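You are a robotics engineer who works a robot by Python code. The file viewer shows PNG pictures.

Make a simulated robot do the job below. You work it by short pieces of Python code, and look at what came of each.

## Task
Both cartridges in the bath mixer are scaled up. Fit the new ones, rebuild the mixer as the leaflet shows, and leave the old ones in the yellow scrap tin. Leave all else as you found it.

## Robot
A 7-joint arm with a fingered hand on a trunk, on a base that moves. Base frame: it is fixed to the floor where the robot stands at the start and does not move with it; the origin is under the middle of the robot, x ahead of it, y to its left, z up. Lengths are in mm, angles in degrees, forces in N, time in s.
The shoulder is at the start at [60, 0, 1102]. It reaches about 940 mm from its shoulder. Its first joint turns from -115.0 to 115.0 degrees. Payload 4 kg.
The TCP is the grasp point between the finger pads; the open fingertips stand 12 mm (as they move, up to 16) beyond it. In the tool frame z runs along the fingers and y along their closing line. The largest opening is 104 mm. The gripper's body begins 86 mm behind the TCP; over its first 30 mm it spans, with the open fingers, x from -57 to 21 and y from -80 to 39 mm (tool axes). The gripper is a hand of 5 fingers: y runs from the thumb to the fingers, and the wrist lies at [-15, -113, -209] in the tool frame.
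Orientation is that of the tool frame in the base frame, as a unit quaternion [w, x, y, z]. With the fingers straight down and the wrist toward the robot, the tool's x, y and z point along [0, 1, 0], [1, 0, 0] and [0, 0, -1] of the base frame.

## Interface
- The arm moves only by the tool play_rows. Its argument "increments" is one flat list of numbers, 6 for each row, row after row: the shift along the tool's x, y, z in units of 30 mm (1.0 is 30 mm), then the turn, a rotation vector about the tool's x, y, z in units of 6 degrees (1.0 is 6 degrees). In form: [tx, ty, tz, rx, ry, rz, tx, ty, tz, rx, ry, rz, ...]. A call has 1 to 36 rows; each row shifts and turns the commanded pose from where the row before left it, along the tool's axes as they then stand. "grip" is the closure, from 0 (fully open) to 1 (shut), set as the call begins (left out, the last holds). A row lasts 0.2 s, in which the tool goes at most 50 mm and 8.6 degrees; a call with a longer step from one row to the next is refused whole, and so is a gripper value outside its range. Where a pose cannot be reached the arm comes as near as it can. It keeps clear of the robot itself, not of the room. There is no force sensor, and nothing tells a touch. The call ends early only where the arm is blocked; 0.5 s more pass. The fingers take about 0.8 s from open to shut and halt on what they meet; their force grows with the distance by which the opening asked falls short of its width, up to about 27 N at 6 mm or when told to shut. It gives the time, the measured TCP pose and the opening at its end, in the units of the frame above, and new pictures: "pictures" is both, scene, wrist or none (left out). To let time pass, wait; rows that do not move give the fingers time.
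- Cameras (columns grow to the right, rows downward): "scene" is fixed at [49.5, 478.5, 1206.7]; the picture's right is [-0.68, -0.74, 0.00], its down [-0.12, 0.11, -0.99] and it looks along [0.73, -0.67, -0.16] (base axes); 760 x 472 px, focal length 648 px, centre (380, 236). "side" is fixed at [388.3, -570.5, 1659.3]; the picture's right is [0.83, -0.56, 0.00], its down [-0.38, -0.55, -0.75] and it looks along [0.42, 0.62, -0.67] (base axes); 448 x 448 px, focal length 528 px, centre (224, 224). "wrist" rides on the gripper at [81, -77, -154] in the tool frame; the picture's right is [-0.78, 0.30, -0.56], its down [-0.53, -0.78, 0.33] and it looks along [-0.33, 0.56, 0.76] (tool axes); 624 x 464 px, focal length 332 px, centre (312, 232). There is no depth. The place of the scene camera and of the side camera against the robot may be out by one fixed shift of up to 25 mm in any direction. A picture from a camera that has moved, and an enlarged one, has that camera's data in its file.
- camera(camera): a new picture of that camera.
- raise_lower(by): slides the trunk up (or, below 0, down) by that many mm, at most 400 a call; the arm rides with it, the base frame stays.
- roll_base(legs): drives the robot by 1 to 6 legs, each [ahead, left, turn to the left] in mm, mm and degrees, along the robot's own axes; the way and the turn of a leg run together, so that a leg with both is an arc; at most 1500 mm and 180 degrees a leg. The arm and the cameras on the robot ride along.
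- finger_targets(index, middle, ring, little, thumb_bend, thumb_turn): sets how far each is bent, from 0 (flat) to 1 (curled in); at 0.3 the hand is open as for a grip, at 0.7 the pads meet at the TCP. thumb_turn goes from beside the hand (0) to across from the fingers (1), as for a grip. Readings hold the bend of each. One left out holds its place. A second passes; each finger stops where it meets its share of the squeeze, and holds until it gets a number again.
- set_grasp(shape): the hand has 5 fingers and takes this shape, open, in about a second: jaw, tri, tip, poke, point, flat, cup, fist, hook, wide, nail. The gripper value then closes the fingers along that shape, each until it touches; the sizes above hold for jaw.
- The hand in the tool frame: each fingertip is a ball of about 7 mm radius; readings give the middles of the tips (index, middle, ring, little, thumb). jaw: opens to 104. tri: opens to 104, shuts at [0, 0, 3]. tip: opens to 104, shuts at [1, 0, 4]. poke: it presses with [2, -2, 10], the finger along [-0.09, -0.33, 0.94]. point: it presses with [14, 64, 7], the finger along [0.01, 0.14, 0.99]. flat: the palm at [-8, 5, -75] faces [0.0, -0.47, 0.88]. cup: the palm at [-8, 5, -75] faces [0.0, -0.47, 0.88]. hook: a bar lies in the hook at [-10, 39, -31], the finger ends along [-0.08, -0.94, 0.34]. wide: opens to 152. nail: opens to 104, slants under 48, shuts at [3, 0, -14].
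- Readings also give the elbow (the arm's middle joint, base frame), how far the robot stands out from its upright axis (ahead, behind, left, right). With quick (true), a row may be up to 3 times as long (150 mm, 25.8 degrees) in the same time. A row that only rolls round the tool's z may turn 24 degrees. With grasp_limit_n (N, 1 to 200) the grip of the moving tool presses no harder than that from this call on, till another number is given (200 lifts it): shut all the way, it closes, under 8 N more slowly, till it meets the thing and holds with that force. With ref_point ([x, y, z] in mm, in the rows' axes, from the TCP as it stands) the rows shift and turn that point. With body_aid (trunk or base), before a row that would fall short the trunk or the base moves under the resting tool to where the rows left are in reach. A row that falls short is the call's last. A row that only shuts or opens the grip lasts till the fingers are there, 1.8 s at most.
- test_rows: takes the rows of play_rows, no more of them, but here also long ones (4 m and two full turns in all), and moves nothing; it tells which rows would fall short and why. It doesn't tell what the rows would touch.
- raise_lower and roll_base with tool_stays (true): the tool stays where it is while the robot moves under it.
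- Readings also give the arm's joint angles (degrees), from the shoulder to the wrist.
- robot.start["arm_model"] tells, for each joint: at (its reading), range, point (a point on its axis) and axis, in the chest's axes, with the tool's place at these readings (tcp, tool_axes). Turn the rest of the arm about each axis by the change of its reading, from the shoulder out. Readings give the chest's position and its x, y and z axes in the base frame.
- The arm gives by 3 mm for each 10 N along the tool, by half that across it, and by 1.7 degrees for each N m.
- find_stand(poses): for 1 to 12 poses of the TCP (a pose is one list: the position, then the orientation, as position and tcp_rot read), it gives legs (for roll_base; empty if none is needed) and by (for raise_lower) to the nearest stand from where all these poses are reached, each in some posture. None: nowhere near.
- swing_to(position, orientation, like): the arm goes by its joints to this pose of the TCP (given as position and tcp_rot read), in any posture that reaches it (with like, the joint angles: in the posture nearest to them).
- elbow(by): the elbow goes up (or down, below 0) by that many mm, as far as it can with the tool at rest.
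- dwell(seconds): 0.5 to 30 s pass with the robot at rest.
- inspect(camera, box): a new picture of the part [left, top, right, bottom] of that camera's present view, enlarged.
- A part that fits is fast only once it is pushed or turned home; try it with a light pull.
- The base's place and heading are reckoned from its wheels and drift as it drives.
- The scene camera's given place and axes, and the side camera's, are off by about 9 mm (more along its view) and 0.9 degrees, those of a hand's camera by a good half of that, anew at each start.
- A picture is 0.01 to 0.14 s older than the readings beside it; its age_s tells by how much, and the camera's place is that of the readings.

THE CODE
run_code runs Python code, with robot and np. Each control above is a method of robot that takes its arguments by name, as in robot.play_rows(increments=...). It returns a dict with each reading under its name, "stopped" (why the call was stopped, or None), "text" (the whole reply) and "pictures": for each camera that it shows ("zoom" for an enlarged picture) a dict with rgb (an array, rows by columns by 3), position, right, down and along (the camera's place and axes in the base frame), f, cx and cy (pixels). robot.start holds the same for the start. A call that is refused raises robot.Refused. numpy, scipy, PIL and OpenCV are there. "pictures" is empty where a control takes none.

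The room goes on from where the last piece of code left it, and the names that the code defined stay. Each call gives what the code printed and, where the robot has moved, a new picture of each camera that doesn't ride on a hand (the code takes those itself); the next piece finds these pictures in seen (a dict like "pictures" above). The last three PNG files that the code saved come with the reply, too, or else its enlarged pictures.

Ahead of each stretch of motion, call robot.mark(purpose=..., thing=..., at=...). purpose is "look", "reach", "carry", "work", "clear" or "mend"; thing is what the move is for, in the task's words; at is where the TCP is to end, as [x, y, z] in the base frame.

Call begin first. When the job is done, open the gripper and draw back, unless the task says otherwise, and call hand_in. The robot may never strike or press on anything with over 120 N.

Request:
begin()

```text
The code runs in /workdir/runs/start0.
time_s: 0.0
position: [365.4, -280.9, 1181.0]
tcp_rot: [0.001, 0.707, 0.707, 0.0]
width: 103.3
shape: jaw
bend: [0.3, 0.3, 0.3, 0.3, 0.3, 0.97]
fingertips: [[5.8, 59.0, 2.7], [-10.5, 59.2, 3.7], [-28.2, 59.0, 0.4], [-42.8, 56.9, -19.4], [0.2, -58.9, 1.6]]
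joint angles: [1.1, 2.4, -57.8, 98.7, 37.3, 63.8, -70.6]
elbow: [73.3, 1.5, 1449.6]
trunk travel left (down, up): [-682.0, 308.0]
robot x, y, heading: [-3.2, 2.7, -0.2]
stands out: [441.0, 276.0, 276.0, 348.0]
chest position: [-0.5, -0.8, 1101.2]
chest axes: [[1.0, 0.0, -0.0005], [0.0, 1.0, 0.0], [0.0005, 0.0, 1.0]]
at 0 s; pictures: scene, side
```

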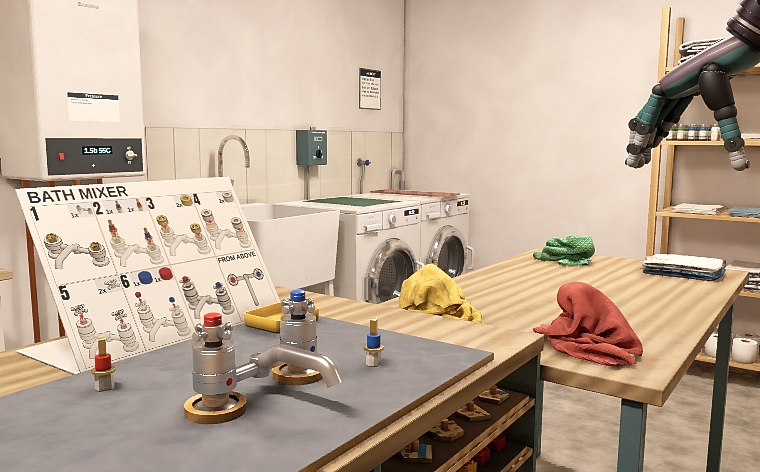

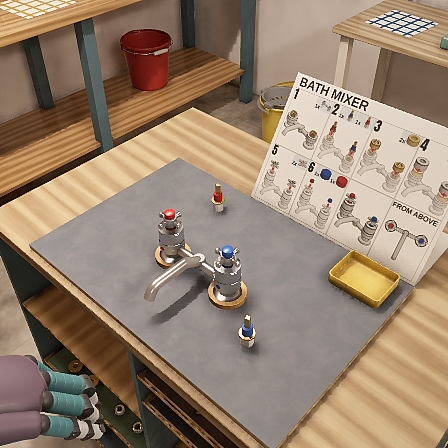

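```python
from PIL import Image
import json
print({k:(v if k not in('pictures',) else None) for k,v in robot.start.items()})
def save(p,name):
    Image.fromarray(np.asarray(p['rgb']).astype('uint8')).save(name)
r=robot.inspect(camera='scene',box=[10,170,150,280]); print(r['text']); print(r['pictures'].keys(), r['pictures']['zoom']['rgb'].shape)
save(r['pictures']['zoom'],'a.png')
r=robot.inspect(camera='scene',box=[130,170,285,290]);save(r['pictures']['zoom'],'b.png')
r=robot.inspect(camera='scene',box=[50,260,220,375]);save(r['pictures']['zoom'],'c.png')
```

```text
{'stopped': None, 'text': 'time_s: 0.0\nposition: [365.4, -280.9, 1181.0]\ntcp_rot: [0.001, 0.707, 0.707, 0.0]\nwidth: 103.3\nshape: jaw\nbend: [0.3, 0.3, 0.3, 0.3, 0.3, 0.97]\nfingertips: [[5.8, 59.0, 2.7], [-10.5, 59.2, 3.7], [-28.2, 59.0, 0.4], [-42.8, 56.9, -19.4], [0.2, -58.9, 1.6]]\njoint angles: [1.1, 2.4, -57.8, 98.7, 37.3, 63.8, -70.6]\nelbow: [73.3, 1.5, 1449.6]\ntrunk travel left (down, up): [-682.0, 308.0]\nrobot x, y, heading: [-3.2, 2.7, -0.2]\nstands out: [441.0, 276.0, 276.0, 348.0]\nchest position: [-0.5, -0.8, 1101.2]\nchest axes: [[1.0, 0.0, -0.0005], [0.0, 1.0, 0.0], [0.0005, 0.0, 1.0]]', 'time_s': 0.0, 'position': [365.4, -280.9, 1181.0], 'tcp_rot': [0.001, 0.707, 0.707, 0.0], 'width': 103.3, 'shape': 'jaw', 'bend': [0.3, 0.3, 0.3, 0.3, 0.3, 0.97], 'fingertips': [[5.8, 59.0, 2.7], [-10.5, 59.2, 3.7], [-28.2, 59.0, 0.4], [-42.8, 56.9, -19.4], [0.2, -58.9, 1.6]], 'joint angles': [1.1, 2.4, -57.8, 98.7, 37.3, 63.8, -70.6], 'elbow': [73.3, 1.5, 1449.6], 'trunk travel left (down, up)': [-682.0, 308.0], 'robot x, y, heading': [-3.2, 2.7, -0.2], 'stands out': [441.0, 276.0, 276.0, 348.0], 'chest position': [-0.5, -0.8, 1101.2], 'chest axes': [[1.0, 0.0, -0.0005], [0.0, 1.0, 0.0], [0.0005, 0.0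, 1.0]], 'pictures': None, 'arm_model': {'at': [1.11, 2.44, -57.79, 98.72, 37.3, 63.75, -70.63], 'range': [[-112.0, 112.0], [-18.0, 155.0], [-147.0, 147.0], [2.0, 152.0], [-164.0, 164.0], [-115.0, 115.0], [-172.0, 172.0]], 'point': [[59.5, 0.0, -99.9], [59.4, 0.0, 0.1], [63.8, -0.1, 105.1], [74.1, -0.3, 349.8], [130.5, -95.1, 330.4], [250.4, -296.5, 289.1], [292.6, -296.5, 233.2]], 'axis': [[0.0005, 0.0, -1.0], [0.0194, 0.9998, 0.0], [0.042, -0.0008, 0.9991], [0.8555, 0.5166, -0.0355], [0.5037, -0.8462, -0.1737], [0.7531, 0.3318, 0.5681], [0.6023, -0.0003, -0.7983]], 'slides': [False, False, False, False, False, False, False], 'tcp': [364.0, -281.5, 79.9], 'tool_axes': [[0.0, 1.0, -0.0003], [1.0, 0.0, 0.0006], [0.0006, -0.0003, -1.0]]}}
4.29 times; it has an f, cx and cy of its own
dict_keys(['zoom']) (472, 760, 3)
at 0 s; pictures: a.png, b.png, c.png
```

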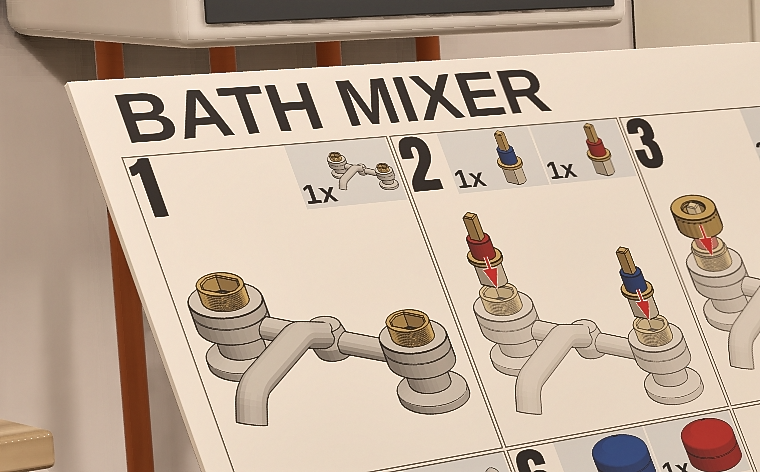

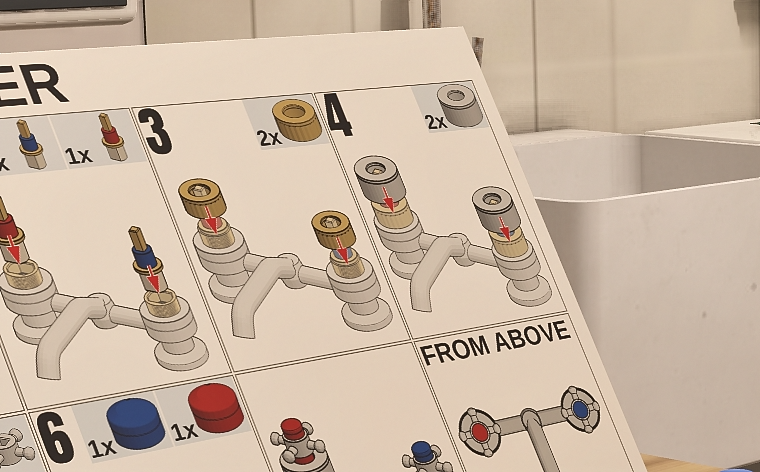

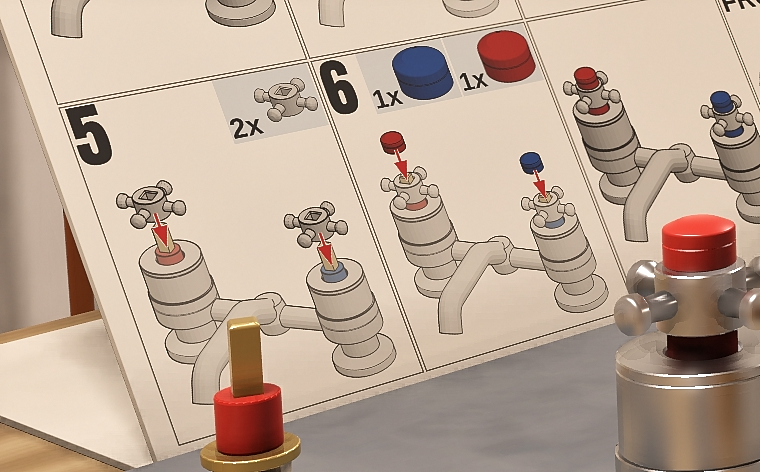

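```python
Z={}
def zoom(cam,box,name):
    r=robot.inspect(camera=cam,box=box); p=r['pictures']['zoom']; Z[name]=p; save(p,name+'.png'); return p
p=zoom('scene',[150,300,290,430],'a');print({k:v for k,v in p.items() if k!='rgb'})
p=zoom('scene',[245,280,395,400],'b');print({k:v for k,v in p.items() if k!='rgb'})
p=zoom('side',[135,175,275,360],'c');print({k:v for k,v in p.items() if k!='rgb'})
```

```text
{'position': array([  49.5,  478.5, 1206.7]), 'right': array([-0.6766, -0.7364,  0.    ]), 'down': array([-0.1166,  0.1072, -0.9874]), 'along': array([ 0.7271, -0.668 , -0.1584]), 'f': 2354.2, 'cx': 960.9, 'cy': -232.4, 'age_s': 0.067}
{'position': array([  49.5,  478.5, 1206.7]), 'right': array([-0.6766, -0.7364,  0.    ]), 'down': array([-0.1166,  0.1072, -0.9874]), 'along': array([ 0.7271, -0.668 , -0.1584]), 'f': 2550.4, 'cx': 616.0, 'cy': -173.1, 'age_s': 0.067}
{'position': array([ 388.3, -570.5, 1659.3]), 'right': array([ 0.8252, -0.5648,  0.    ]), 'down': array([-0.3763, -0.5497, -0.7458]), 'along': array([ 0.4212,  0.6155, -0.6662]), 'f': 1278.6, 'cx': 270.0, 'cy': 118.7, 'age_s': 0.035}
at 0 s; pictures: a.png, b.png, c.png
```

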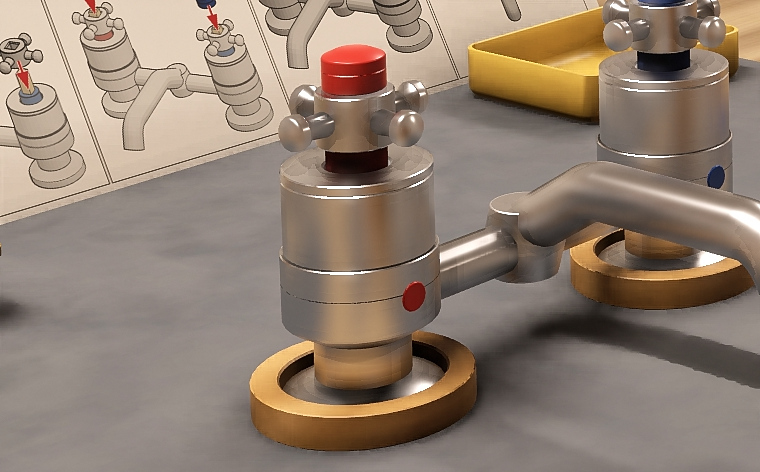

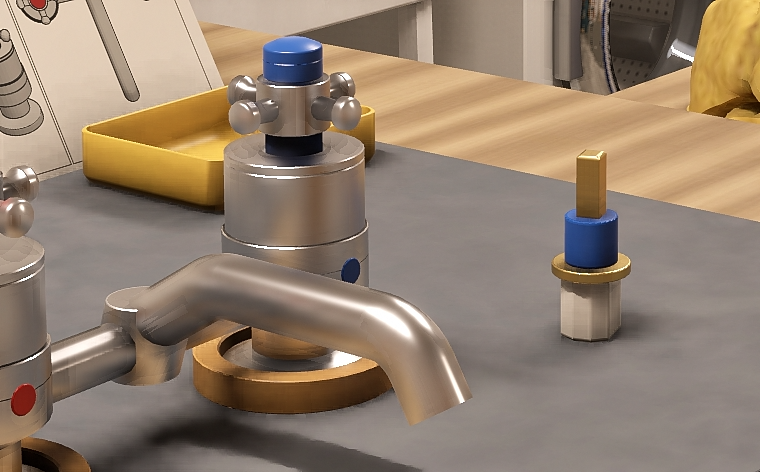

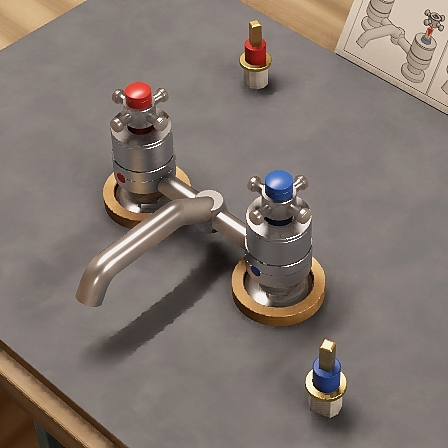

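```python
p=zoom('side',[270,85,345,160],'a')
p=zoom('side',[315,105,390,180],'b')
p=zoom('side',[373,125,448,200],'c')
```

```text
at 0 s; pictures: a.png, b.png, c.png
```

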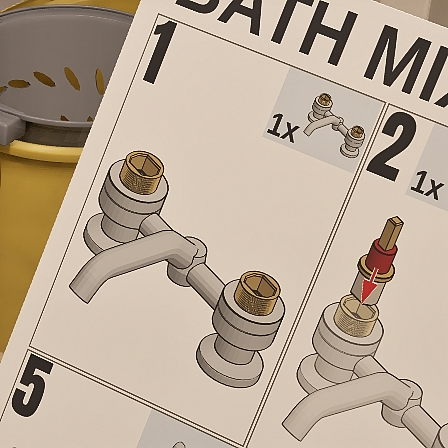

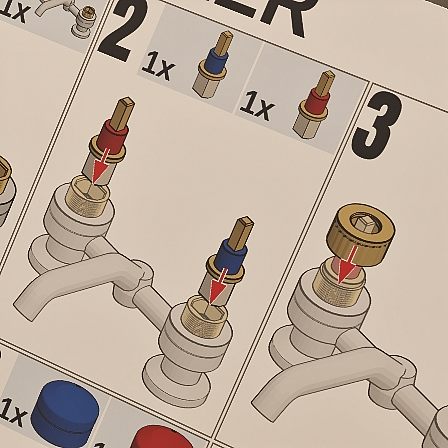

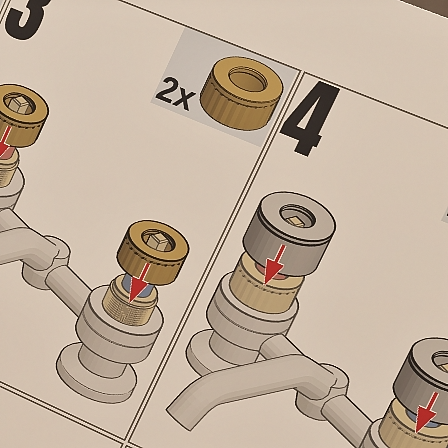

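```python
p=zoom('side',[373,190,448,265],'a')
p=zoom('scene',[40,325,167,404],'b')
p=zoom('scene',[20,195,147,274],'c')
```

```text
at 0 s; pictures: a.png, b.png, c.png
```

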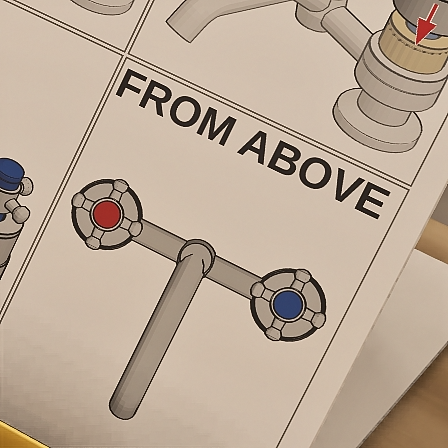

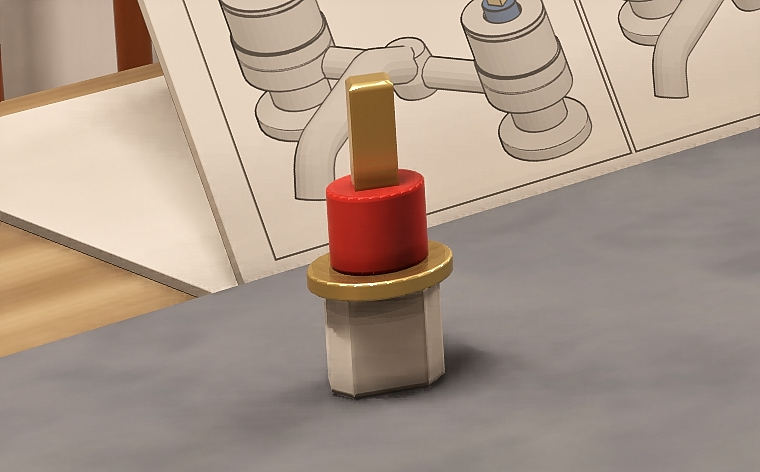

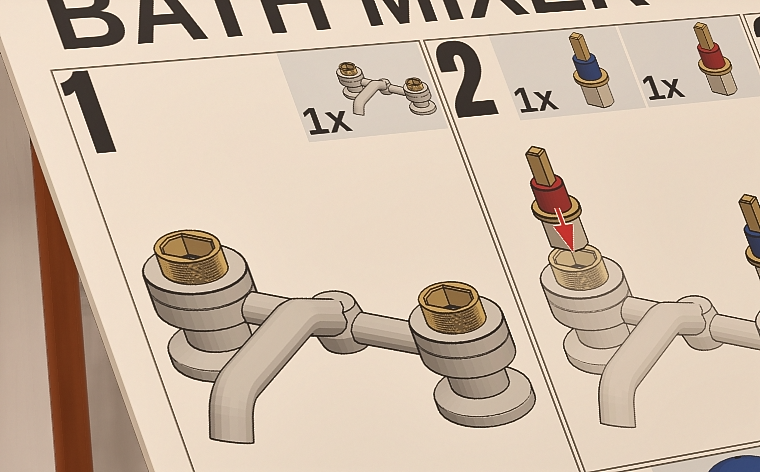

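```python
from scipy.spatial.transform import Rotation as Rot
import cv2
def ray(p,u,v):
    d=np.array(p['along'])+np.array(p['right'])*(u-p['cx'])/p['f']+np.array(p['down'])*(v-p['cy'])/p['f']
    return np.array(p['position'],float),d/np.linalg.norm(d)
def tri(*obs):
    A=np.zeros((3,3));b=np.zeros(3);rs=[]
    for p,u,v in obs:
        o,d=ray(p,u,v);M=np.eye(3)-np.outer(d,d);A+=M;b+=M@o;rs.append((o,M))
    x=np.linalg.solve(A,b)
    return x,[round(float(np.linalg.norm(M@(x-o))),1) for o,M in rs]
def onz(p,u,v,z):
    o,d=ray(p,u,v);return o+d*(z-o[2])/d[2]
def proj(p,X):
    d=np.array(X,float)-np.array(p['position']);z=d@np.array(p['along'])
    return np.array([p['cx']+p['f']*(d@np.array(p['right']))/z,p['cy']+p['f']*(d@np.array(p['down']))/z])
np.set_printoptions(precision=1,suppress=True,linewidth=150)
sa=zoom('scene',[150,300,290,430],'sa'); sb=zoom('scene',[245,280,395,400],'sb'); sc=zoom('side',[135,175,275,360],'sc'); sd=zoom('scene',[40,325,167,404],'sd')
print('red cap top',tri((sa,353,55),(sc,138,91)))
print('blue cap top',tri((sb,292,46),(sc,279,180)))
print('blue stem top',tri((sb,592,153),(sc,329,344)))
print('red stem top',tri((sd,369,78),(sc,255,23)))
print('red dot',tri((sa,414,296),(sc,121,178)))
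print('blue dot',tri((sb,350,270),(sc,256,271)))
S0=robot.start['pictures']['scene'];D0=robot.start['pictures']['side']
print('mat corner',tri((S0,494,353),(D0,250,447)))
z1=zoom('side',[140,195,215,270],'a');z2=zoom('side',[192,237,267,312],'b');z3=zoom('side',[210,295,285,370],'c')
```

```text
red cap top (array([735.2, 123.1, 995.8]), [5.1, 5.1])
blue cap top (array([769.6, -22.9, 994.2]), [6.5, 6.5])
blue stem top (array([ 735.7, -132.5,  940.8]), [6.9, 6.9])
red stem top (array([897. , 197.7, 945.6]), [5.6, 5.6])
red dot (array([709.7, 118.1, 918.4]), [4.4, 4.4])
blue dot (array([744.6, -28.5, 916.6]), [5.5, 5.5])
mat corner (array([ 628.9, -287.4,  875.7]), [1.4, 1.4])
at 0 s; pictures: a.png, b.png, c.png
```

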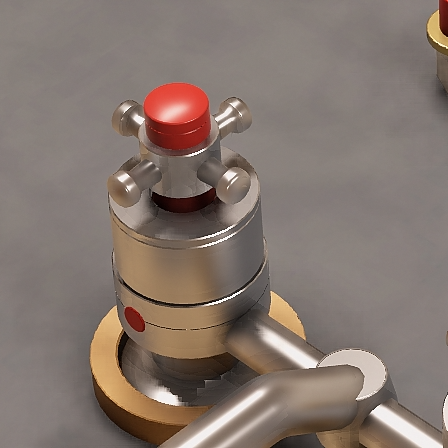

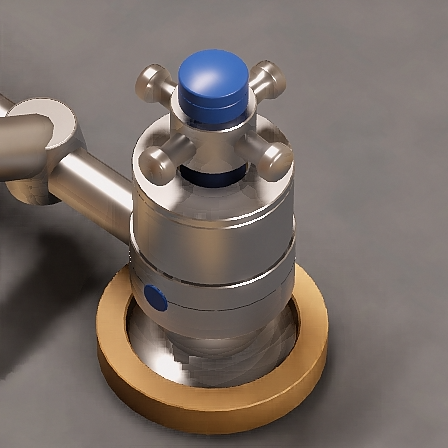

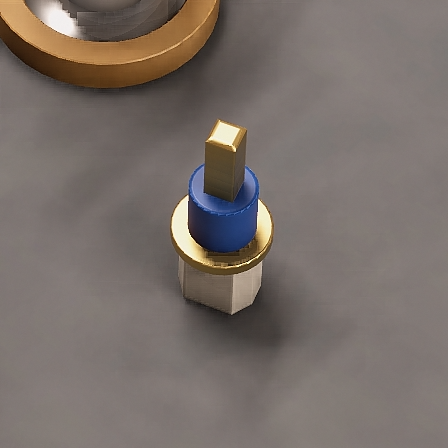

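```python
r=robot.camera(camera='wrist');W0=r['pictures']['wrist'];save(W0,'a.png');print({k:v for k,v in W0.items() if k!='rgb'})
h1=zoom('scene',[615,90,760,180],'b')
h2=zoom('side',[0,330,118,448],'c')
for n,uv in dict(matFL=(30,245),matBL=(180,158),matBR=(414,288),matFR=(250,447),tinFL=(329,273),tinBL=(355,249),tinBR=(399,275),tinFR=(375,301),leafL=(250,198),leafR=(415,290)).items():
    print(n,onz(D0,*uv,876 if 'tin' not in n else 895))
print('leaf top',tri((S0,15,189),(D0,299,73)))
print('tin corner',tri((sb,84,131),(D0,355,249)),tri((sb,215,165),(D0,329,273)))
```

```text
{'position': array([ 288.8, -199. , 1334.7]), 'right': array([ 0.3, -0.8,  0.6]), 'down': array([-0.8, -0.5, -0.3]), 'along': array([ 0.6, -0.3, -0.8]), 'f': 331.7, 'cx': 312.0, 'cy': 232.0, 'age_s': 0.04}
matFL [504.3 331.3 876. ]
matBL [934.4 429.2 876. ]
matBR [1084.6 -212.7  876. ]
matFR [ 630.1 -286.7  876. ]
tinFL [ 960.3 -100.6  895. ]
tinBL [1050.8  -80.9  895. ]
tinBR [1069.9 -182.   895. ]
tinFR [ 982.3 -201.8  895. ]
leafL [986.1 194.5 876. ]
leafR [1082.1 -217.3  876. ]
leaf top (array([1134.8,  227.9, 1128.8]), [7.2, 7.2])
tin corner (array([1036.3,  -92.6,  897.5]), [10.9, 10.9]) (array([ 951.5, -107.9,  895. ]), [8.2, 8.2])
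at 0 s; pictures: a.png, b.png, c.png
```

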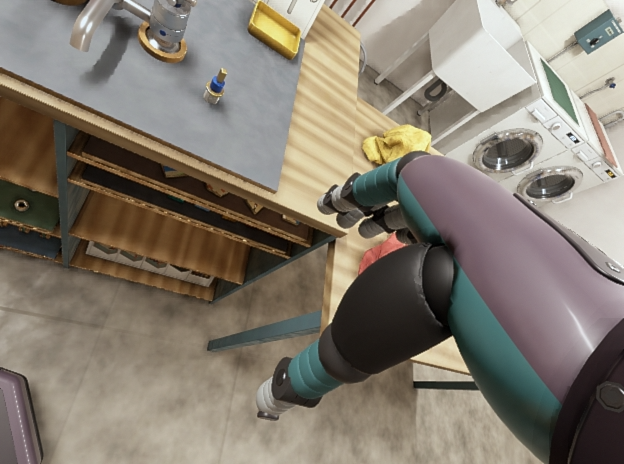

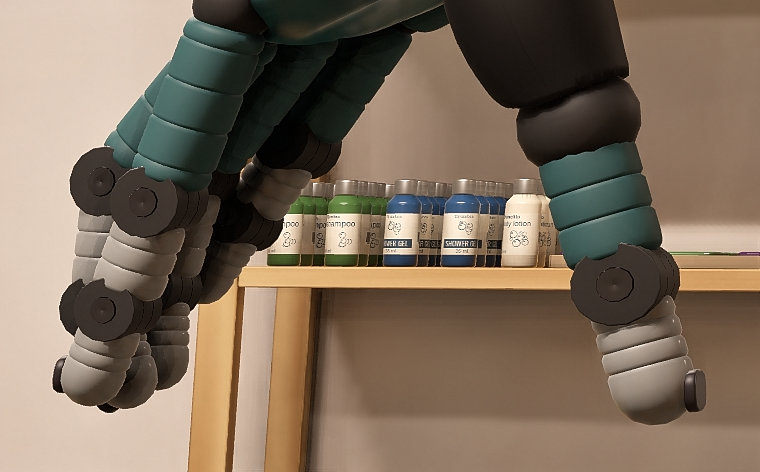

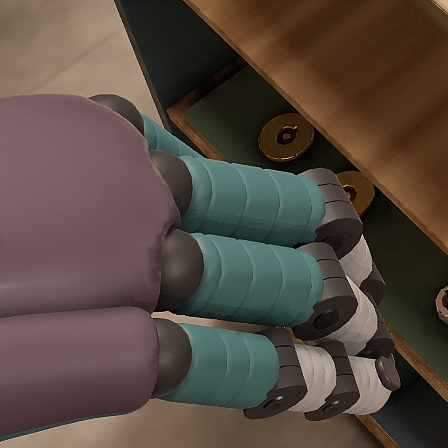

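```python
np.set_printoptions(precision=2,suppress=True,linewidth=150)
AM=robot.start['arm_model']
q0=np.array(AM['at']);RNG=np.array(AM['range']);PT=np.array(AM['point']);AX=np.array(AM['axis']);AX/=np.linalg.norm(AX,axis=1)[:,None]
T0=np.array(AM['tcp']);R0=np.array(AM['tool_axes']).T
def fk(q,full=False):
    R=np.eye(3);t=np.zeros(3);ps=[];axs=[]
    for i in range(7):
        ps.append(R@PT[i]+t);axs.append(R@AX[i])
        Ri=Rot.from_rotvec(AX[i]*np.radians(q[i]-q0[i])).as_matrix()
        t=R@(PT[i]-Ri@PT[i])+t;R=R@Ri
    if full:return R@T0+t,R@R0,np.array(ps),np.array(axs)
    return R@T0+t,R@R0
RD=np.array([[0,1,0],[1,0,0],[0,0,-1.]]).T
def Ryaw(a):return Rot.from_euler('z',a,degrees=True).as_matrix()@RD
def ik(p,R,q,it=60):
    q=np.array(q,float)
    for k in range(it):
        pp,RR,ps,axs=fk(q,True)
        e=np.r_[p-pp,200*Rot.from_matrix(R@RR.T).as_rotvec()]
        if np.linalg.norm(e)<0.3:break
        J=np.vstack([np.cross(axs,pp-ps).T,200*axs.T])
        for _ in range(2):
            dq=np.degrees(J.T@np.linalg.solve(J@J.T+25*np.eye(6),e))
            bad=((q+dq<RNG[:,0])|(q+dq>RNG[:,1]))
            if not bad.any():break
            J[:,bad]=0
        dq*=min(1,15/np.abs(dq).max());q=np.clip(q+dq,RNG[:,0],RNG[:,1])
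    return q,np.linalg.norm(e)
for adv,dz in[(0,0),(150,0),(150,-100),(150,100),(180,0)]:
  print('adv',adv,dz)
  ch=np.array([adv,0,1101+dz])
  for n,P in dict(red=(735,123,950),blue=(770,-23,950),newred=(897,198,915),newblue=(736,-132,915),tin=(1010,-140,930)).items():
    P=np.array(P)-ch
    q=q0.copy()
    for s in np.linspace(0,1,8): q,e=ik(T0+(P-T0)*s,Ryaw(0),q)
    out=[]
    for sg in(-1,1):
        qq=q.copy();a=0
        while abs(a)<200:
            q2,e2=ik(P,Ryaw(a+sg*10),qq)
            if e2>1:break
            a+=sg*10;qq=q2
        out.append(a)
    print('  ',n,round(e,1),q.round(0),out)
```

```text
adv 0 0
   red 0.3 [-32.  56. -39.  70.  45.  30. -15.] [-80, 90]
   blue 0.2 [-15.  59. -39.  62.  57.  37. -34.] [-80, 60]
   newred 61.5 [-32.  83. -67.  39.  77.  34.  -9.] [0, 0]
   newblue 0.1 [ -5.  59. -37.  67.  69.  36. -56.] [-100, 70]
   tin 118.2 [  1.  86. -62.  19.  84.  29. -30.] [0, 0]
adv 150 0
   red 0.1 [-40.  34. -32. 104.  34.  12. -13.] [-170, 200]
   blue 0.1 [-18.  37. -31.  99.  65.  20. -58.] [-170, 150]
   newred 0.0 [-37.  64. -42.  61.  42.  31.  -3.] [-60, 80]
   newblue 0.0 [ -3.  40. -30. 102.  85.  27. -89.] [-200, 170]
   tin 8.2 [  7.  82. -47.  16.  61.  51. -24.] [-20, 0]
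adv 150 -100
   red 0.1 [-35.  22. -26.  99.   2.  25.  13.] [-130, 150]
   blue 0.0 [-24.  28. -38.  94.  41.  31. -35.] [-140, 130]
   newred 0.0 [-35.  55. -38.  57.  28.  40.   5.] [-60, 80]
   newblue 0.0 [-10.  30. -39.  99.  61.  34. -65.] [-170, 130]
   tin 21.8 [  3.  72. -52.  24.  64.  54. -26.] [0, 0]
adv 150 100
   red 0.0 [-36.  47. -27. 105. 122.   7. -97.] [-200, 200]
   blue 0.1 [-10.  47. -19. 100. 105.  14. -99.] [-200, 180]
   newred 0.0 [-38.  76. -45.  60.  58.  25. -11.] [-60, 80]
   newblue 0.1 [   1.   52.  -24.  101.  112.   26. -115.] [-200, 180]
   tin 10.8 [  6.  90. -47.  17.  65.  42. -28.] [0, 0]
adv 180 0
   red 0.1 [-41.  30. -31. 110.  27.   9.  -7.] [-180, 200]
   blue 0.1 [-18.  32. -29. 106.  68.  18. -63.] [-190, 190]
   newred 0.0 [-40.  59. -40.  70.  41.  27.  -4.] [-80, 100]
   newblue 0.0 [ -3.  36. -30. 108.  89.  27. -96.] [-200, 180]
   tin 0.1 [  3.  76. -44.  30.  61.  49. -31.] [-50, 20]
at 0 s; pictures: none, as the robot has not moved
```

```python
for uv in [(0,232),(100,335),(215,448)]: print('edge side',onz(D0,*uv,866))
for uv in [(0,85),(170,163),(343,236)]: print('edge wrist',onz(W0,*uv,866))
for uv in [(213,302),(62,262),(0,250)]: print('leg foot',onz(W0,*uv,0))
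for z in(200,300):
  print([onz(W0,*uv,z) for uv in [(0,368),(25,377),(42,460)]])
print('blue stem wrist',onz(W0,224,71,941),'mat corner',onz(W0,277,190,876))
print(proj(h1,np.array([365.4,-280.9,1181])+RD@np.array([0.2,-58.9,1.6])),proj(h1,np.array([365.4,-280.9,1181])+RD@np.array([5.8,59,2.7])))
r=robot.inspect(camera='wrist',box=[120,0,320,150]);W0z=r['pictures']['zoom'];save(W0z,'a.png')
```

```text
edge side [464.89 421.02 866.  ]
edge side [531.25  39.26 866.  ]
edge side [ 588.11 -254.08  866.  ]
edge wrist [545.72  62.11 866.  ]
edge wrist [ 586.92 -143.77  866.  ]
edge wrist [ 666.25 -470.47  866.  ]
leg foot [ 695.69 -486.41    0.  ]
leg foot [579.38  25.02   0.  ]
leg foot [531.19 177.77   0.  ]
[array([256.97, -57.04, 200.  ]), array([ 257.15, -113.37,  200.  ]), array([ 117.38, -252.94,  200.  ])]
[array([259.78, -69.55, 300.  ]), array([ 259.94, -120.91,  300.  ]), array([ 132.49, -248.19,  300.  ])]
blue stem wrist [ 739.52 -129.85  941.  ] mat corner [ 656.53 -307.8   876.  ]
[642.85 354.68] [ 80.22 345.4 ]
at 0 s; pictures: a.png
```

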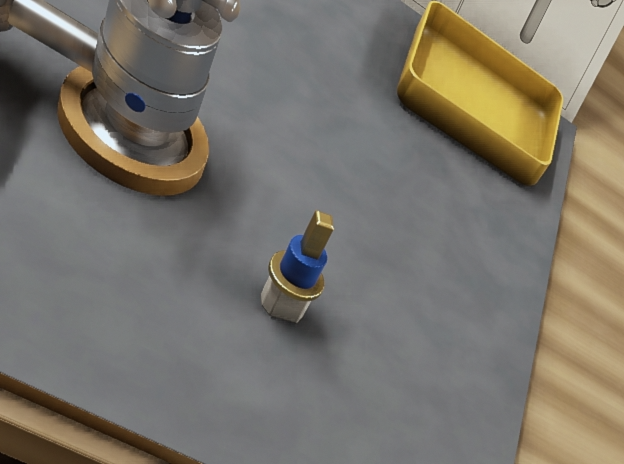

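```python
robot.mark(purpose='reach',thing='blue cap of the bath mixer',at=[770,-23,992])
r=robot.roll_base(legs=[[185,-25,0]]);print(r['text'])
print({k:v for k,v in r['pictures']['scene'].items() if k!='rgb'})
ST=r
r2=robot.camera(camera='wrist');W1=r2['pictures']['wrist'];save(W1,'a.png');print(r2['text'])
```

```text
time_s: 1.9
position: [551.1, -307.6, 1180.4]
tcp_rot: [0.0, 0.707, 0.707, -0.001]
width: 103.6
shape: jaw
bend: [0.3, 0.3, 0.3, 0.3, 0.3, 0.97]
fingertips: [[5.8, 59.0, 2.7], [-10.5, 59.2, 3.7], [-28.2, 59.0, 0.4], [-42.8, 56.9, -19.4], [0.2, -58.9, 1.6]]
joint angles: [1.1, 2.5, -57.8, 98.6, 37.3, 63.8, -70.6]
elbow: [261.5, -24.2, 1451.1]
trunk travel left (down, up): [-682.0, 308.0]
robot x, y, heading: [184.5, -27.8, 0.3]
stands out: [442.0, 276.0, 276.0, 348.0]
chest position: [186.9, -25.7, 1102.8]
chest axes: [[1.0, -0.0006, -0.0008], [0.0006, 1.0, 0.0], [0.0008, 0.0, 1.0]]
{'position': array([  49.5,  478.5, 1206.7]), 'right': array([-0.68, -0.74,  0.  ]), 'down': array([-0.12,  0.11, -0.99]), 'along': array([ 0.73, -0.67, -0.16]), 'f': 648.4, 'cx': 380.0, 'cy': 236.0, 'age_s': 0.074}
taken
at 2 s; pictures: scene, side, a.png
```

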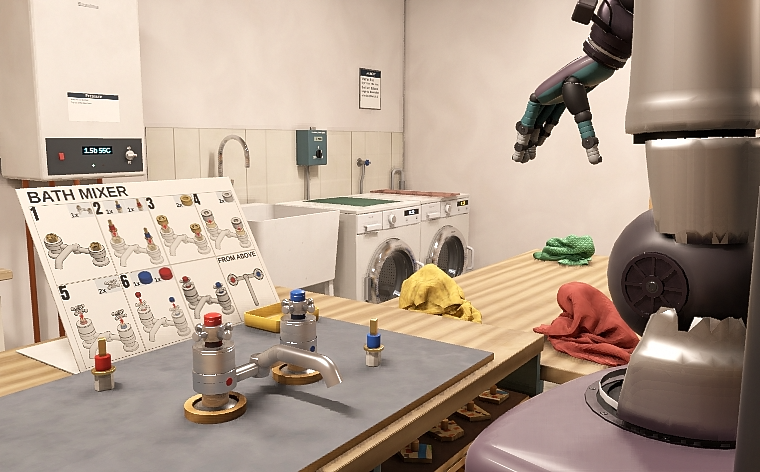

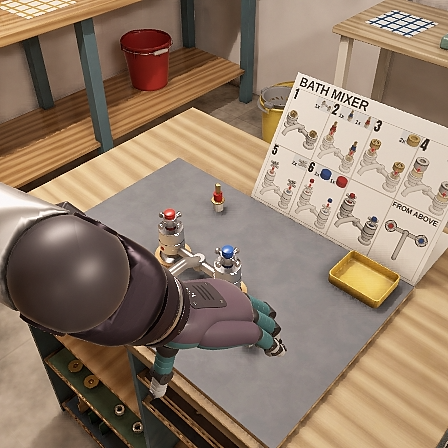

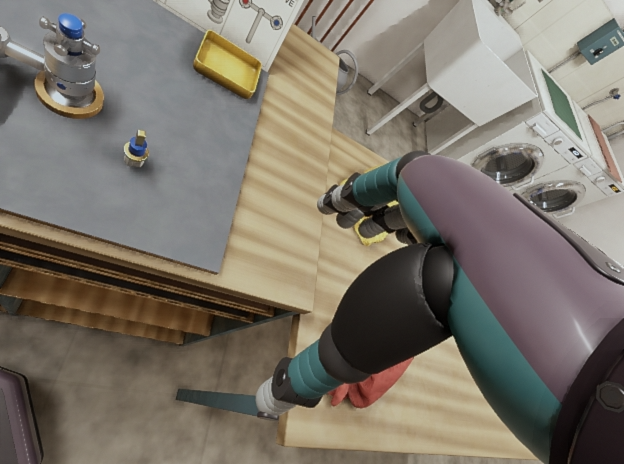

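```python
def quatR(q):return Rot.from_quat([q[1],q[2],q[3],q[0]]).as_matrix()
def pose(r=None):
    r=r or ST;return np.array(r['position'],float),quatR(r['tcp_rot'])
def yawof(R):return np.degrees(np.arctan2(R[1,1],R[0,1]))
CP,CR=pose();CR=Ryaw(yawof(CR))
def rows_for(wps,v=40,w=7.0,ease=True,start=None):
    """wps: list of (pos,R). smooth polyline, v mm/row, w deg/row"""
    p0,r0=start or (CP,CR)
    P=[np.array(p0,float)]+[np.array(a,float) for a,b in wps];Rs=[r0]+[b for a,b in wps]
    cost=[max(np.linalg.norm(P[i+1]-P[i])/v,np.degrees(Rot.from_matrix(Rs[i].T@Rs[i+1]).magnitude())/w,1e-6) for i in range(len(wps))]
    S=np.r_[0,np.cumsum(cost)];tot=S[-1]
    if ease and tot>1.5:
        n=int(np.ceil(tot+1.0));wt=np.ones(n);wt[0]=wt[-1]=0.5
    else:
        n=max(1,int(np.ceil(tot-1e-6)));wt=np.ones(n)
    ss=np.cumsum(wt)/wt.sum()*tot
    rows=[];pp,rr=P[0],Rs[0]
    for s in ss:
        i=min(np.searchsorted(S,s-1e-9)-1,len(wps)-1);i=max(i,0);f=min(1,(s-S[i])/cost[i])
        p=P[i]+(P[i+1]-P[i])*f;R=Rs[i]@Rot.from_rotvec(Rot.from_matrix(Rs[i].T@Rs[i+1]).as_rotvec()*f).as_matrix()
        rows.append(np.r_[rr.T@(p-pp)/30,np.degrees(Rot.from_matrix(rr.T@R).as_rotvec())/6]);pp,rr=p,R
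    return rows,(pp,rr)
def show(r=None):
    r=r or ST;p,R=pose(r)
    print('t',r['time_s'],'pos',p,'cmd',CP,'yaw %.1f/%.1f'%(yawof(R),yawof(CR)),'tilt',np.degrees(R[:2,2]),'w',r['width'],'stop',r['stopped'])
    print('   tips',r['fingertips'][0],r['fingertips'][1],r['fingertips'][4],'q',r['joint angles'] if 'joint angles' in r else r.get('joint_angles'))
def play(rows,end,**kw):
    global ST,CP,CR
    r=robot.play_rows(increments=[float(x) for row in rows for x in row],**kw);ST=r;CP,CR=end;show()
    if r['stopped']:print(r['text'])
    return r
def go(wps,v=40,w=7.0,**kw):
    wps=[(a,Ryaw(b) if np.isscalar(b) else b) for a,b in wps]
    rows,end=rows_for(wps,v,w);return play(rows,end,**kw)
def segs(*ss,**kw):
    """ss: (wps,v[,w]) pieces joined in one call"""
    rows=[];st=(CP,CR)
    for s in ss:
        wps=[(a,Ryaw(b) if np.isscalar(b) else b) for a,b in s[0]]
        rr,st=rows_for(wps,s[1],s[2] if len(s)>2 else 7.0,start=st);rows+=rr
    return play(rows,st,**kw)
def grip(g,n=1,**kw):return play([np.zeros(6)]*n,(CP,CR),grip=g,**kw)
def zat(cam,X,half,name):
    base={'scene':S0,'side':D0}.get(cam) or robot.camera(camera='wrist')['pictures']['wrist']
    u,v=proj(base,X);H,W=base['rgb'].shape[:2];hx=half*W/H
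    u=min(max(u,hx),W-hx);v=min(max(v,half),H-half)
    p=zoom(cam,[int(round(u-hx)),int(round(v-half)),int(round(u+hx)),int(round(v+half))],name);p['st']=ST;return p
W0['st']=robot.start;W0z['st']=robot.start;W1['st']=ST
print(list(ST.keys()))
c1s=zat('scene',CP,40,'c1s');c1d=zat('side',CP,80,'c1d')
c1w=zoom('wrist',[0,0,270,200],'c1w');c1w['st']=ST
ST=robot.set_grasp(shape='tri');print(ST['text'])
go([((745,-55,1075),20)],v=45,grip=0.35)
r2=robot.camera(camera='wrist');W2=r2['pictures']['wrist'];W2['st']=ST;save(W2,'a.png')
c2s=zat('scene',CP-[0,0,35],60,'b');c2d=zat('side',CP-[0,0,35],70,'c')
```

```text
['stopped', 'text', 'time_s', 'position', 'tcp_rot', 'width', 'shape', 'bend', 'fingertips', 'joint angles', 'elbow', 'trunk travel left (down, up)', 'robot x, y, heading', 'stands out', 'chest position', 'chest axes', 'pictures']
time_s: 2.8
position: [550.9, -307.7, 1180.6]
tcp_rot: [0.0, 0.707, 0.707, -0.001]
width: 102.2
shape: tri
bend: [0.31, 0.3, 0.92, 0.92, 0.3, 0.97]
fingertips: [[8.5, 57.6, 3.0], [-8.7, 59.3, 3.6], [-24.7, -8.0, -49.5], [-35.8, -9.9, -54.7], [0.2, -58.9, 1.6]]
joint angles: [1.1, 2.5, -57.8, 98.7, 37.3, 63.8, -70.6]
elbow: [261.5, -24.2, 1451.1]
trunk travel left (down, up): [-682.0, 308.0]
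robot x, y, heading: [184.8, -27.9, 0.3]
stands out: [441.0, 276.0, 276.0, 348.0]
chest position: [186.9, -25.8, 1102.8]
chest axes: [[1.0, -0.0006, -0.0005], [0.0006, 1.0, 0.0], [0.0005, 0.0, 1.0]]
t 5.4 pos [ 747.9  -52.6 1074.5] cmd [ 745.  -55. 1075.] yaw 20.0/20.0 tilt [-0.28  0.2 ] w 67.4 stop None
   tips [8.7, 40.3, 4.4] [-9.4, 41.4, 4.2] [0.8, -41.8, 2.6] q [-17.9, 18.2, -35.5, 100.7, 48.3, 41.6, -64.1]
at 5 s; pictures: scene, side, a.png, b.png, c.png
```

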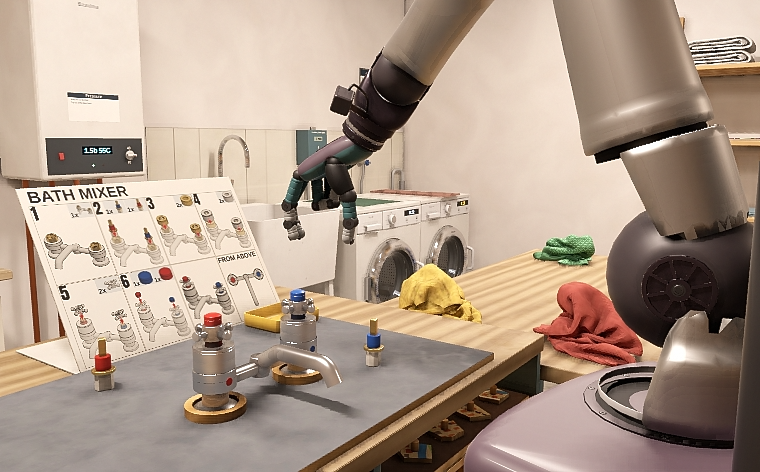

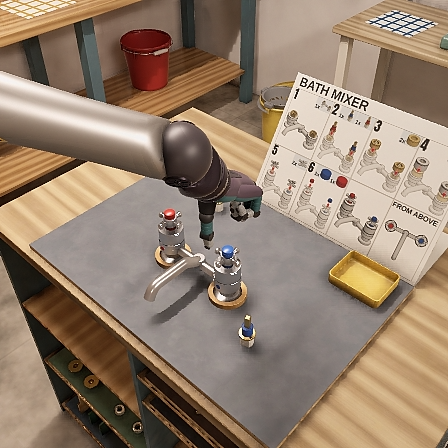

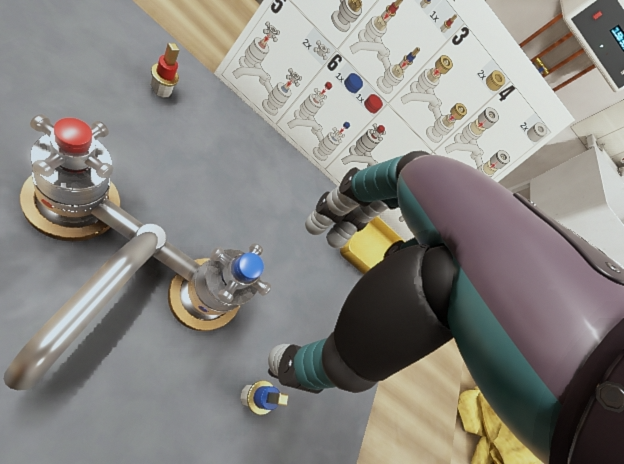

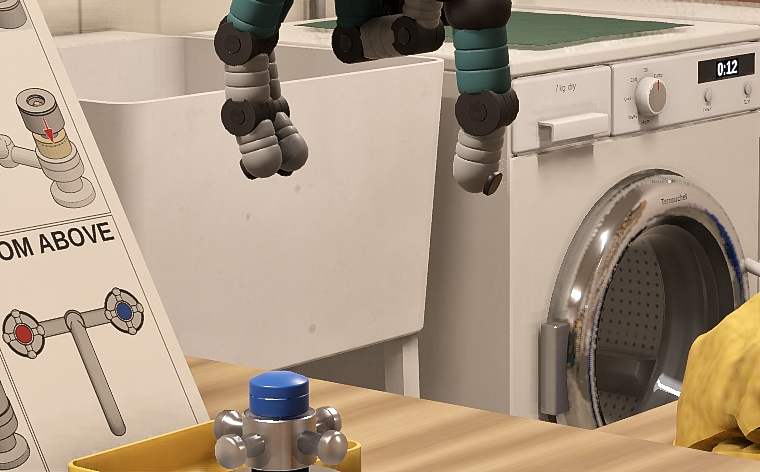

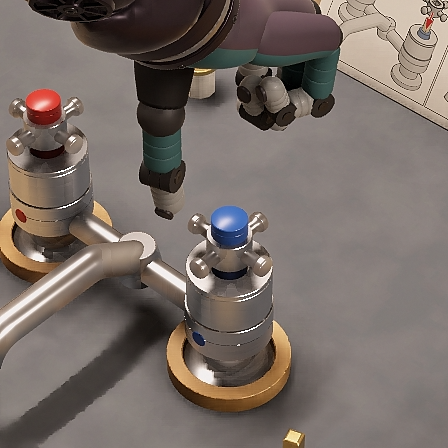

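```python
def fkw(r):
    p,R=fk(np.array(r['joint angles']));C=np.array(r['chest axes']).T
    return C@p+np.array(r['chest position']),C@R
for r in(robot.start,W1['st'],ST):
    p,R=fkw(r);print(p,r['position'],yawof(R),np.degrees(R[:2,2]),r['chest position'],r['robot x, y, heading'],r['chest axes'][0])
def wz(box,name):
    p=zoom('wrist',box,name);p['st']=ST;return p
w2a=wz([10,30,210,180],'a');w2b=wz([190,180,370,314],'b');w2c=wz([220,325,350,422],'c')
for p in(W2,w2a):print({k:v for k,v in p.items() if k not in('rgb','st')})
p,R=pose();print(R.T@(W2['position']-p),R.T@W2['right'],R.T@W2['down'],R.T@W2['along'])
```

```text
[ 363.47 -282.16 1181.25] [365.4, -280.9, 1181.0] 0.005155291632151955 [0.04 0.02] [-0.5, -0.8, 1101.2] [-3.2, 2.7, -0.2] [1.0, 0.0, -0.0005]
[ 551.13 -307.67 1182.89] [551.1, -307.6, 1180.4] -0.025592927030936245 [-0.03 -0.06] [186.9, -25.7, 1102.8] [184.5, -27.8, 0.3] [1.0, -0.0006, -0.0008]
[ 746.96  -52.6  1075.71] [747.9, -52.6, 1074.5] 19.967538654610358 [-0.23  0.1 ] [187.6, -24.7, 1102.1] [184.7, -27.8, 0.3] [1.0, -0.0006, -0.0012]
{'position': array([ 647.3,   -1.5, 1228.5]), 'right': array([ 0.55, -0.63,  0.55]), 'down': array([-0.55, -0.77, -0.33]), 'along': array([ 0.63, -0.12, -0.76]), 'f': 331.7, 'cx': 312.0, 'cy': 232.0, 'age_s': 0.032}
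{'position': array([ 647.3,   -1.5, 1228.5]), 'right': array([ 0.55, -0.63,  0.55]), 'down': array([-0.55, -0.77, -0.33]), 'along': array([ 0.63, -0.12, -0.76]), 'f': 1026.0, 'cx': 936.9, 'cy': 624.9, 'age_s': 0.032}
[  83.24  -77.52 -153.33] [-0.77  0.3  -0.56] [-0.54 -0.78  0.33] [-0.34  0.56  0.76]
at 5 s; pictures: a.png, b.png, c.png
```

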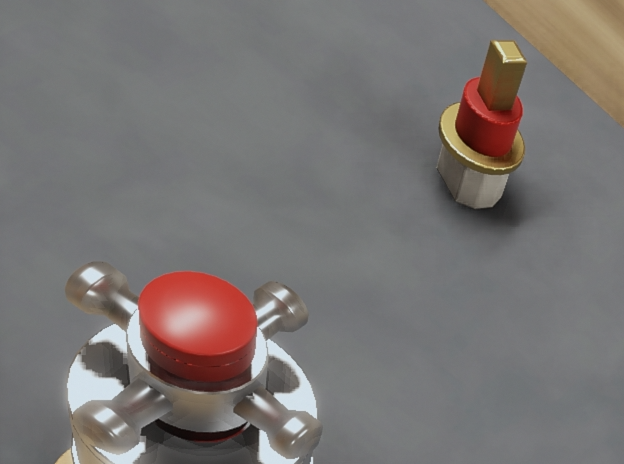

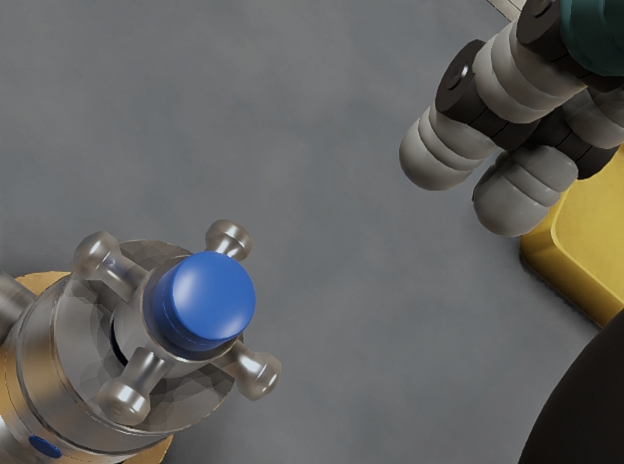

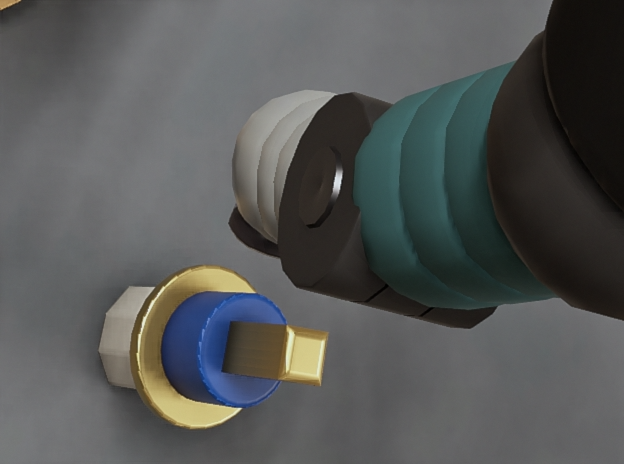

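```python
from scipy.optimize import least_squares
def camR(p):return np.array([p['right'],p['down'],p['along']],float).T
for p in(W0,W1,W2):
    pp,R=pose(p['st']);p2,R2=fkw(p['st'])
    print(R.T@(p['position']-pp),R2.T@(p['position']-p2),Rot.from_matrix(R.T@camR(p)).as_rotvec(degrees=True),Rot.from_matrix(R2.T@camR(p)).as_rotvec(degrees=True))
print(repr(W2['position']),[W2[k].tolist() for k in('right','down','along')])
from PIL import ImageDraw
def crop(p,box,s,name):
    im=Image.fromarray(np.asarray(p['rgb']).astype('uint8')).crop(box);im=im.resize((im.width*s,im.height*s),Image.BICUBIC);im.save(name)
save(c1s,'a.png');save(c1d,'b.png');save(c1w,'c.png')
```

```text
[  81.68  -76.38 -153.92] [  83.22  -74.56 -153.47] [-38.47  38.48 143.74] [-38.61  38.5  143.68]
[  83.08  -76.82 -154.31] [  83.17  -76.74 -151.87] [-38.55  38.53 143.68] [-38.53  38.46 143.65]
[  83.24  -77.52 -153.33] [  82.51  -76.71 -152.3 ] [-38.81  38.44 143.48] [-38.64  38.47 143.47]
array([ 647.3,   -1.5, 1228.5]) [[0.5467, -0.6274, 0.5545], [-0.5471, -0.7689, -0.3307], [0.6339, -0.1226, -0.7636]]
at 5 s; pictures: a.png, b.png, c.png
```

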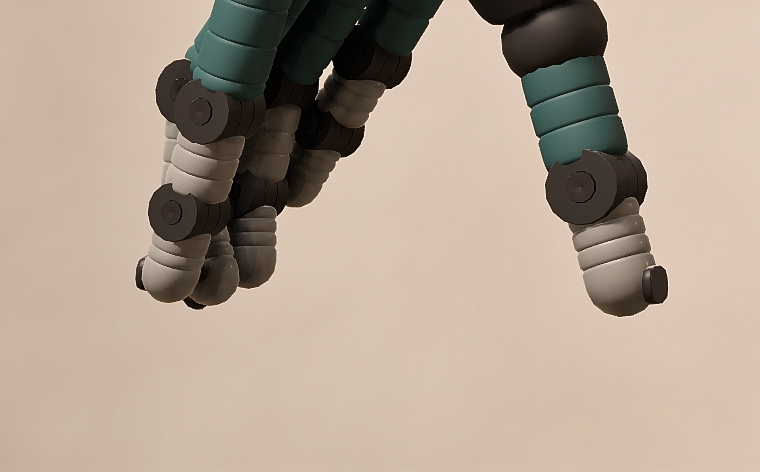

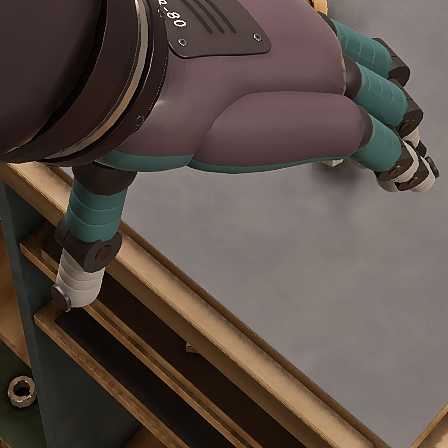

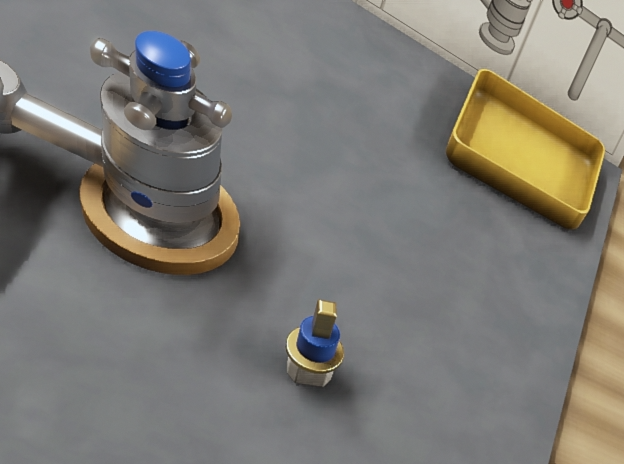

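```python
CT0=np.array([82.3,-76.9,-153.9]);CRt0=Rot.from_rotvec([-38.58,38.48,143.64],degrees=True).as_matrix()
def stpose(p):
    """best tool pose of the station at which picture p was taken"""
    a,Ra=pose(p['st']);b,Rb=fkw(p['st'])
    R=Rot.from_matrix([Ra,Rb]).mean().as_matrix()
    return 0.6*a+0.4*b,R
OBS=[] # (cam,pic,name,u,v,sigma_mm)
def ob(cam,p,sig=0.4,**kw):
    for n,(u,v) in kw.items():OBS.append((cam,p,n,u,v,sig))
c1s['st']=c1d['st']=c1w['st']=W1['st']
ob('scene',sa,RC=(353,54),RDt=(414,296));ob('scene',sb,BC=(292,45),BS=(592,153),BD=(350,270));ob('scene',sd,RS=(369,78))
ob('side',z1,RC=(177,103),RDt=(135,318));ob('side',z2,BC=(213,71),BD=(156,298));ob('side',z3,BS=(226,133));ob('side',sc,RS=(255,23))
ob('wrist',w2a,RC=(198,313),RS=(508,50));ob('wrist',w2b,BC=(214,296),BD=(45,447),t0=(432,158),t1=(507,203));ob('wrist',w2c,BS=(308,357))
ob('wrist',w2c,1.0,t4=(302,163))
ob('wrist',c1w,BC=(163,50),BD=(141,199),BS=(326,306))
ob('scene',c2s,0.6,t0=(260,159),t1=(290,154),t4=(475,173));ob('scene',c1s,0.6,t0=(169,277),t4=(615,284))
ob('side',c2d,1.2,t4=(165,204));ob('side',c1d,1.2,t4=(77,291))
PTS=dict(RC=[735,123,996],BC=[770,-23,994],RS=[897,198,945],BS=[736,-132,941],RDt=[710,118,918],BD=[745,-28,917])
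CAL={c:np.zeros(6) for c in('scene','side','wrist')}
def cal(p,cam=None,x=None,dst=None):
    """picture with corrected camera data"""
    if cam is None:
        cam='scene' if abs(p['position'][1]-478.5)<.01 else 'side' if abs(p['position'][1]+570.5)<.01 else 'wrist'
    x=CAL[cam] if x is None else x
    dR=Rot.from_rotvec(x[3:],degrees=True).as_matrix()
    if cam=='wrist':
        t,R=p.get('tp') or stpose(p)
        if dst is not None:t=t+dst[:3];R=Rot.from_rotvec(dst[3:],degrees=True).as_matrix()@R
        pos=t+R@(CT0+x[:3]);C=R@CRt0@dR
    else: pos=np.array(p['position'])+x[:3];C=camR(p)@dR
    return dict(rgb=p['rgb'],position=pos,right=C[:,0],down=C[:,1],along=C[:,2],f=p['f'],cx=p['cx'],cy=p['cy'])
def BA(verbose=True):
    names=list(PTS);sts=[]
    for cam,p,n,u,v,s in OBS:
        if (cam=='wrist' or n[0]=='t'):
            p['tp']=p.get('tp') or stpose(p)
            if p['st']['time_s'] not in sts:sts.append(p['st']['time_s'])
    x0=np.r_[CAL['scene'],CAL['side'],CAL['wrist'],np.ravel([PTS[n] for n in names]),np.zeros(6*len(sts))]
    def res(x,rep=False):
        C=dict(scene=x[:6],side=x[6:12],wrist=x[12:18]);P=dict(zip(names,x[18:18+3*len(names)].reshape(-1,3)));D=x[18+3*len(names):].reshape(-1,6)
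        out=[x[:3]/15,x[3:6]/.9,x[6:9]/15,x[9:12]/.9,x[12:15]/4,x[15:18]/.5,(D/[.7,.7,.7,.1,.1,.1]).ravel()]
        for cam,p,n,u,v,s in OBS:
            d=D[sts.index(p['st']['time_s'])] if (cam=='wrist' or n[0]=='t') else None
            c=cal(p,cam,C[cam],d)
            if n[0]=='t':
                t,R=p['tp'];X=t+d[:3]+Rot.from_rotvec(d[3:],degrees=True).as_matrix()@R@np.array(p['st']['fingertips'][int(n[1])])
            else:X=P[n]
            e=(proj(c,X)-[u,v])*((X-c['position'])@c['along'])/c['f'];out.append(e/s)
            if rep and np.linalg.norm(e)>0.7:print('  ',cam,n,e)
        return np.concatenate(out)
    s=least_squares(res,x0,loss='soft_l1',f_scale=2);x=s.x
    CAL.update(scene=x[:6],side=x[6:12],wrist=x[12:18]);sd_=np.sqrt(np.diag(np.linalg.inv(s.jac.T@s.jac)))
    for i,n in enumerate(names):
        PTS[n]=x[18+3*i:21+3*i]
        if verbose:print(n,PTS[n],sd_[18+3*i:21+3*i])
    print(CAL,s.cost);res(x,True);print(dict(zip(sts,x[18+3*len(names):].reshape(-1,6))))
BA();print(np.linalg.norm(PTS['RC']-PTS['BC']))
```

```text
RC [738.52 118.12 993.75] [1.2  1.15 1.35]
BC [771.44 -28.78 994.11] [1.01 0.9  1.02]
RS [900.64 193.6  941.88] [1.85 1.45 1.7 ]
BS [ 735.55 -138.43  942.89] [1.09 0.98 1.02]
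RDt [712.49 112.52 916.49] [1.32 1.33 1.46]
BD [745.74 -34.57 916.78] [1.14 1.06 1.15]
{'scene': array([-3.05,  0.28, -3.85,  0.69, -0.21, -0.55]), 'side': array([  1.96,  -5.04, -10.14,   0.01,  -0.02,   0.51]), 'wrist': array([-4.62, -1.22,  1.48, -0.32, -0.05,  0.58])} 13.651081325256051
   wrist t4 [-0.61  0.7 ]
   scene t0 [0.71 0.98]
   scene t4 [0.83 0.17]
   side t4 [ 0.74 -1.75]
{5.4: array([-0.08,  0.29, -0.28,  0.  , -0.  , -0.01]), 1.9: array([ 0.09, -0.28,  0.31,  0.02, -0.02, -0.02])}
150.54864472990016
at 5 s; pictures: none, as the robot has not moved
```

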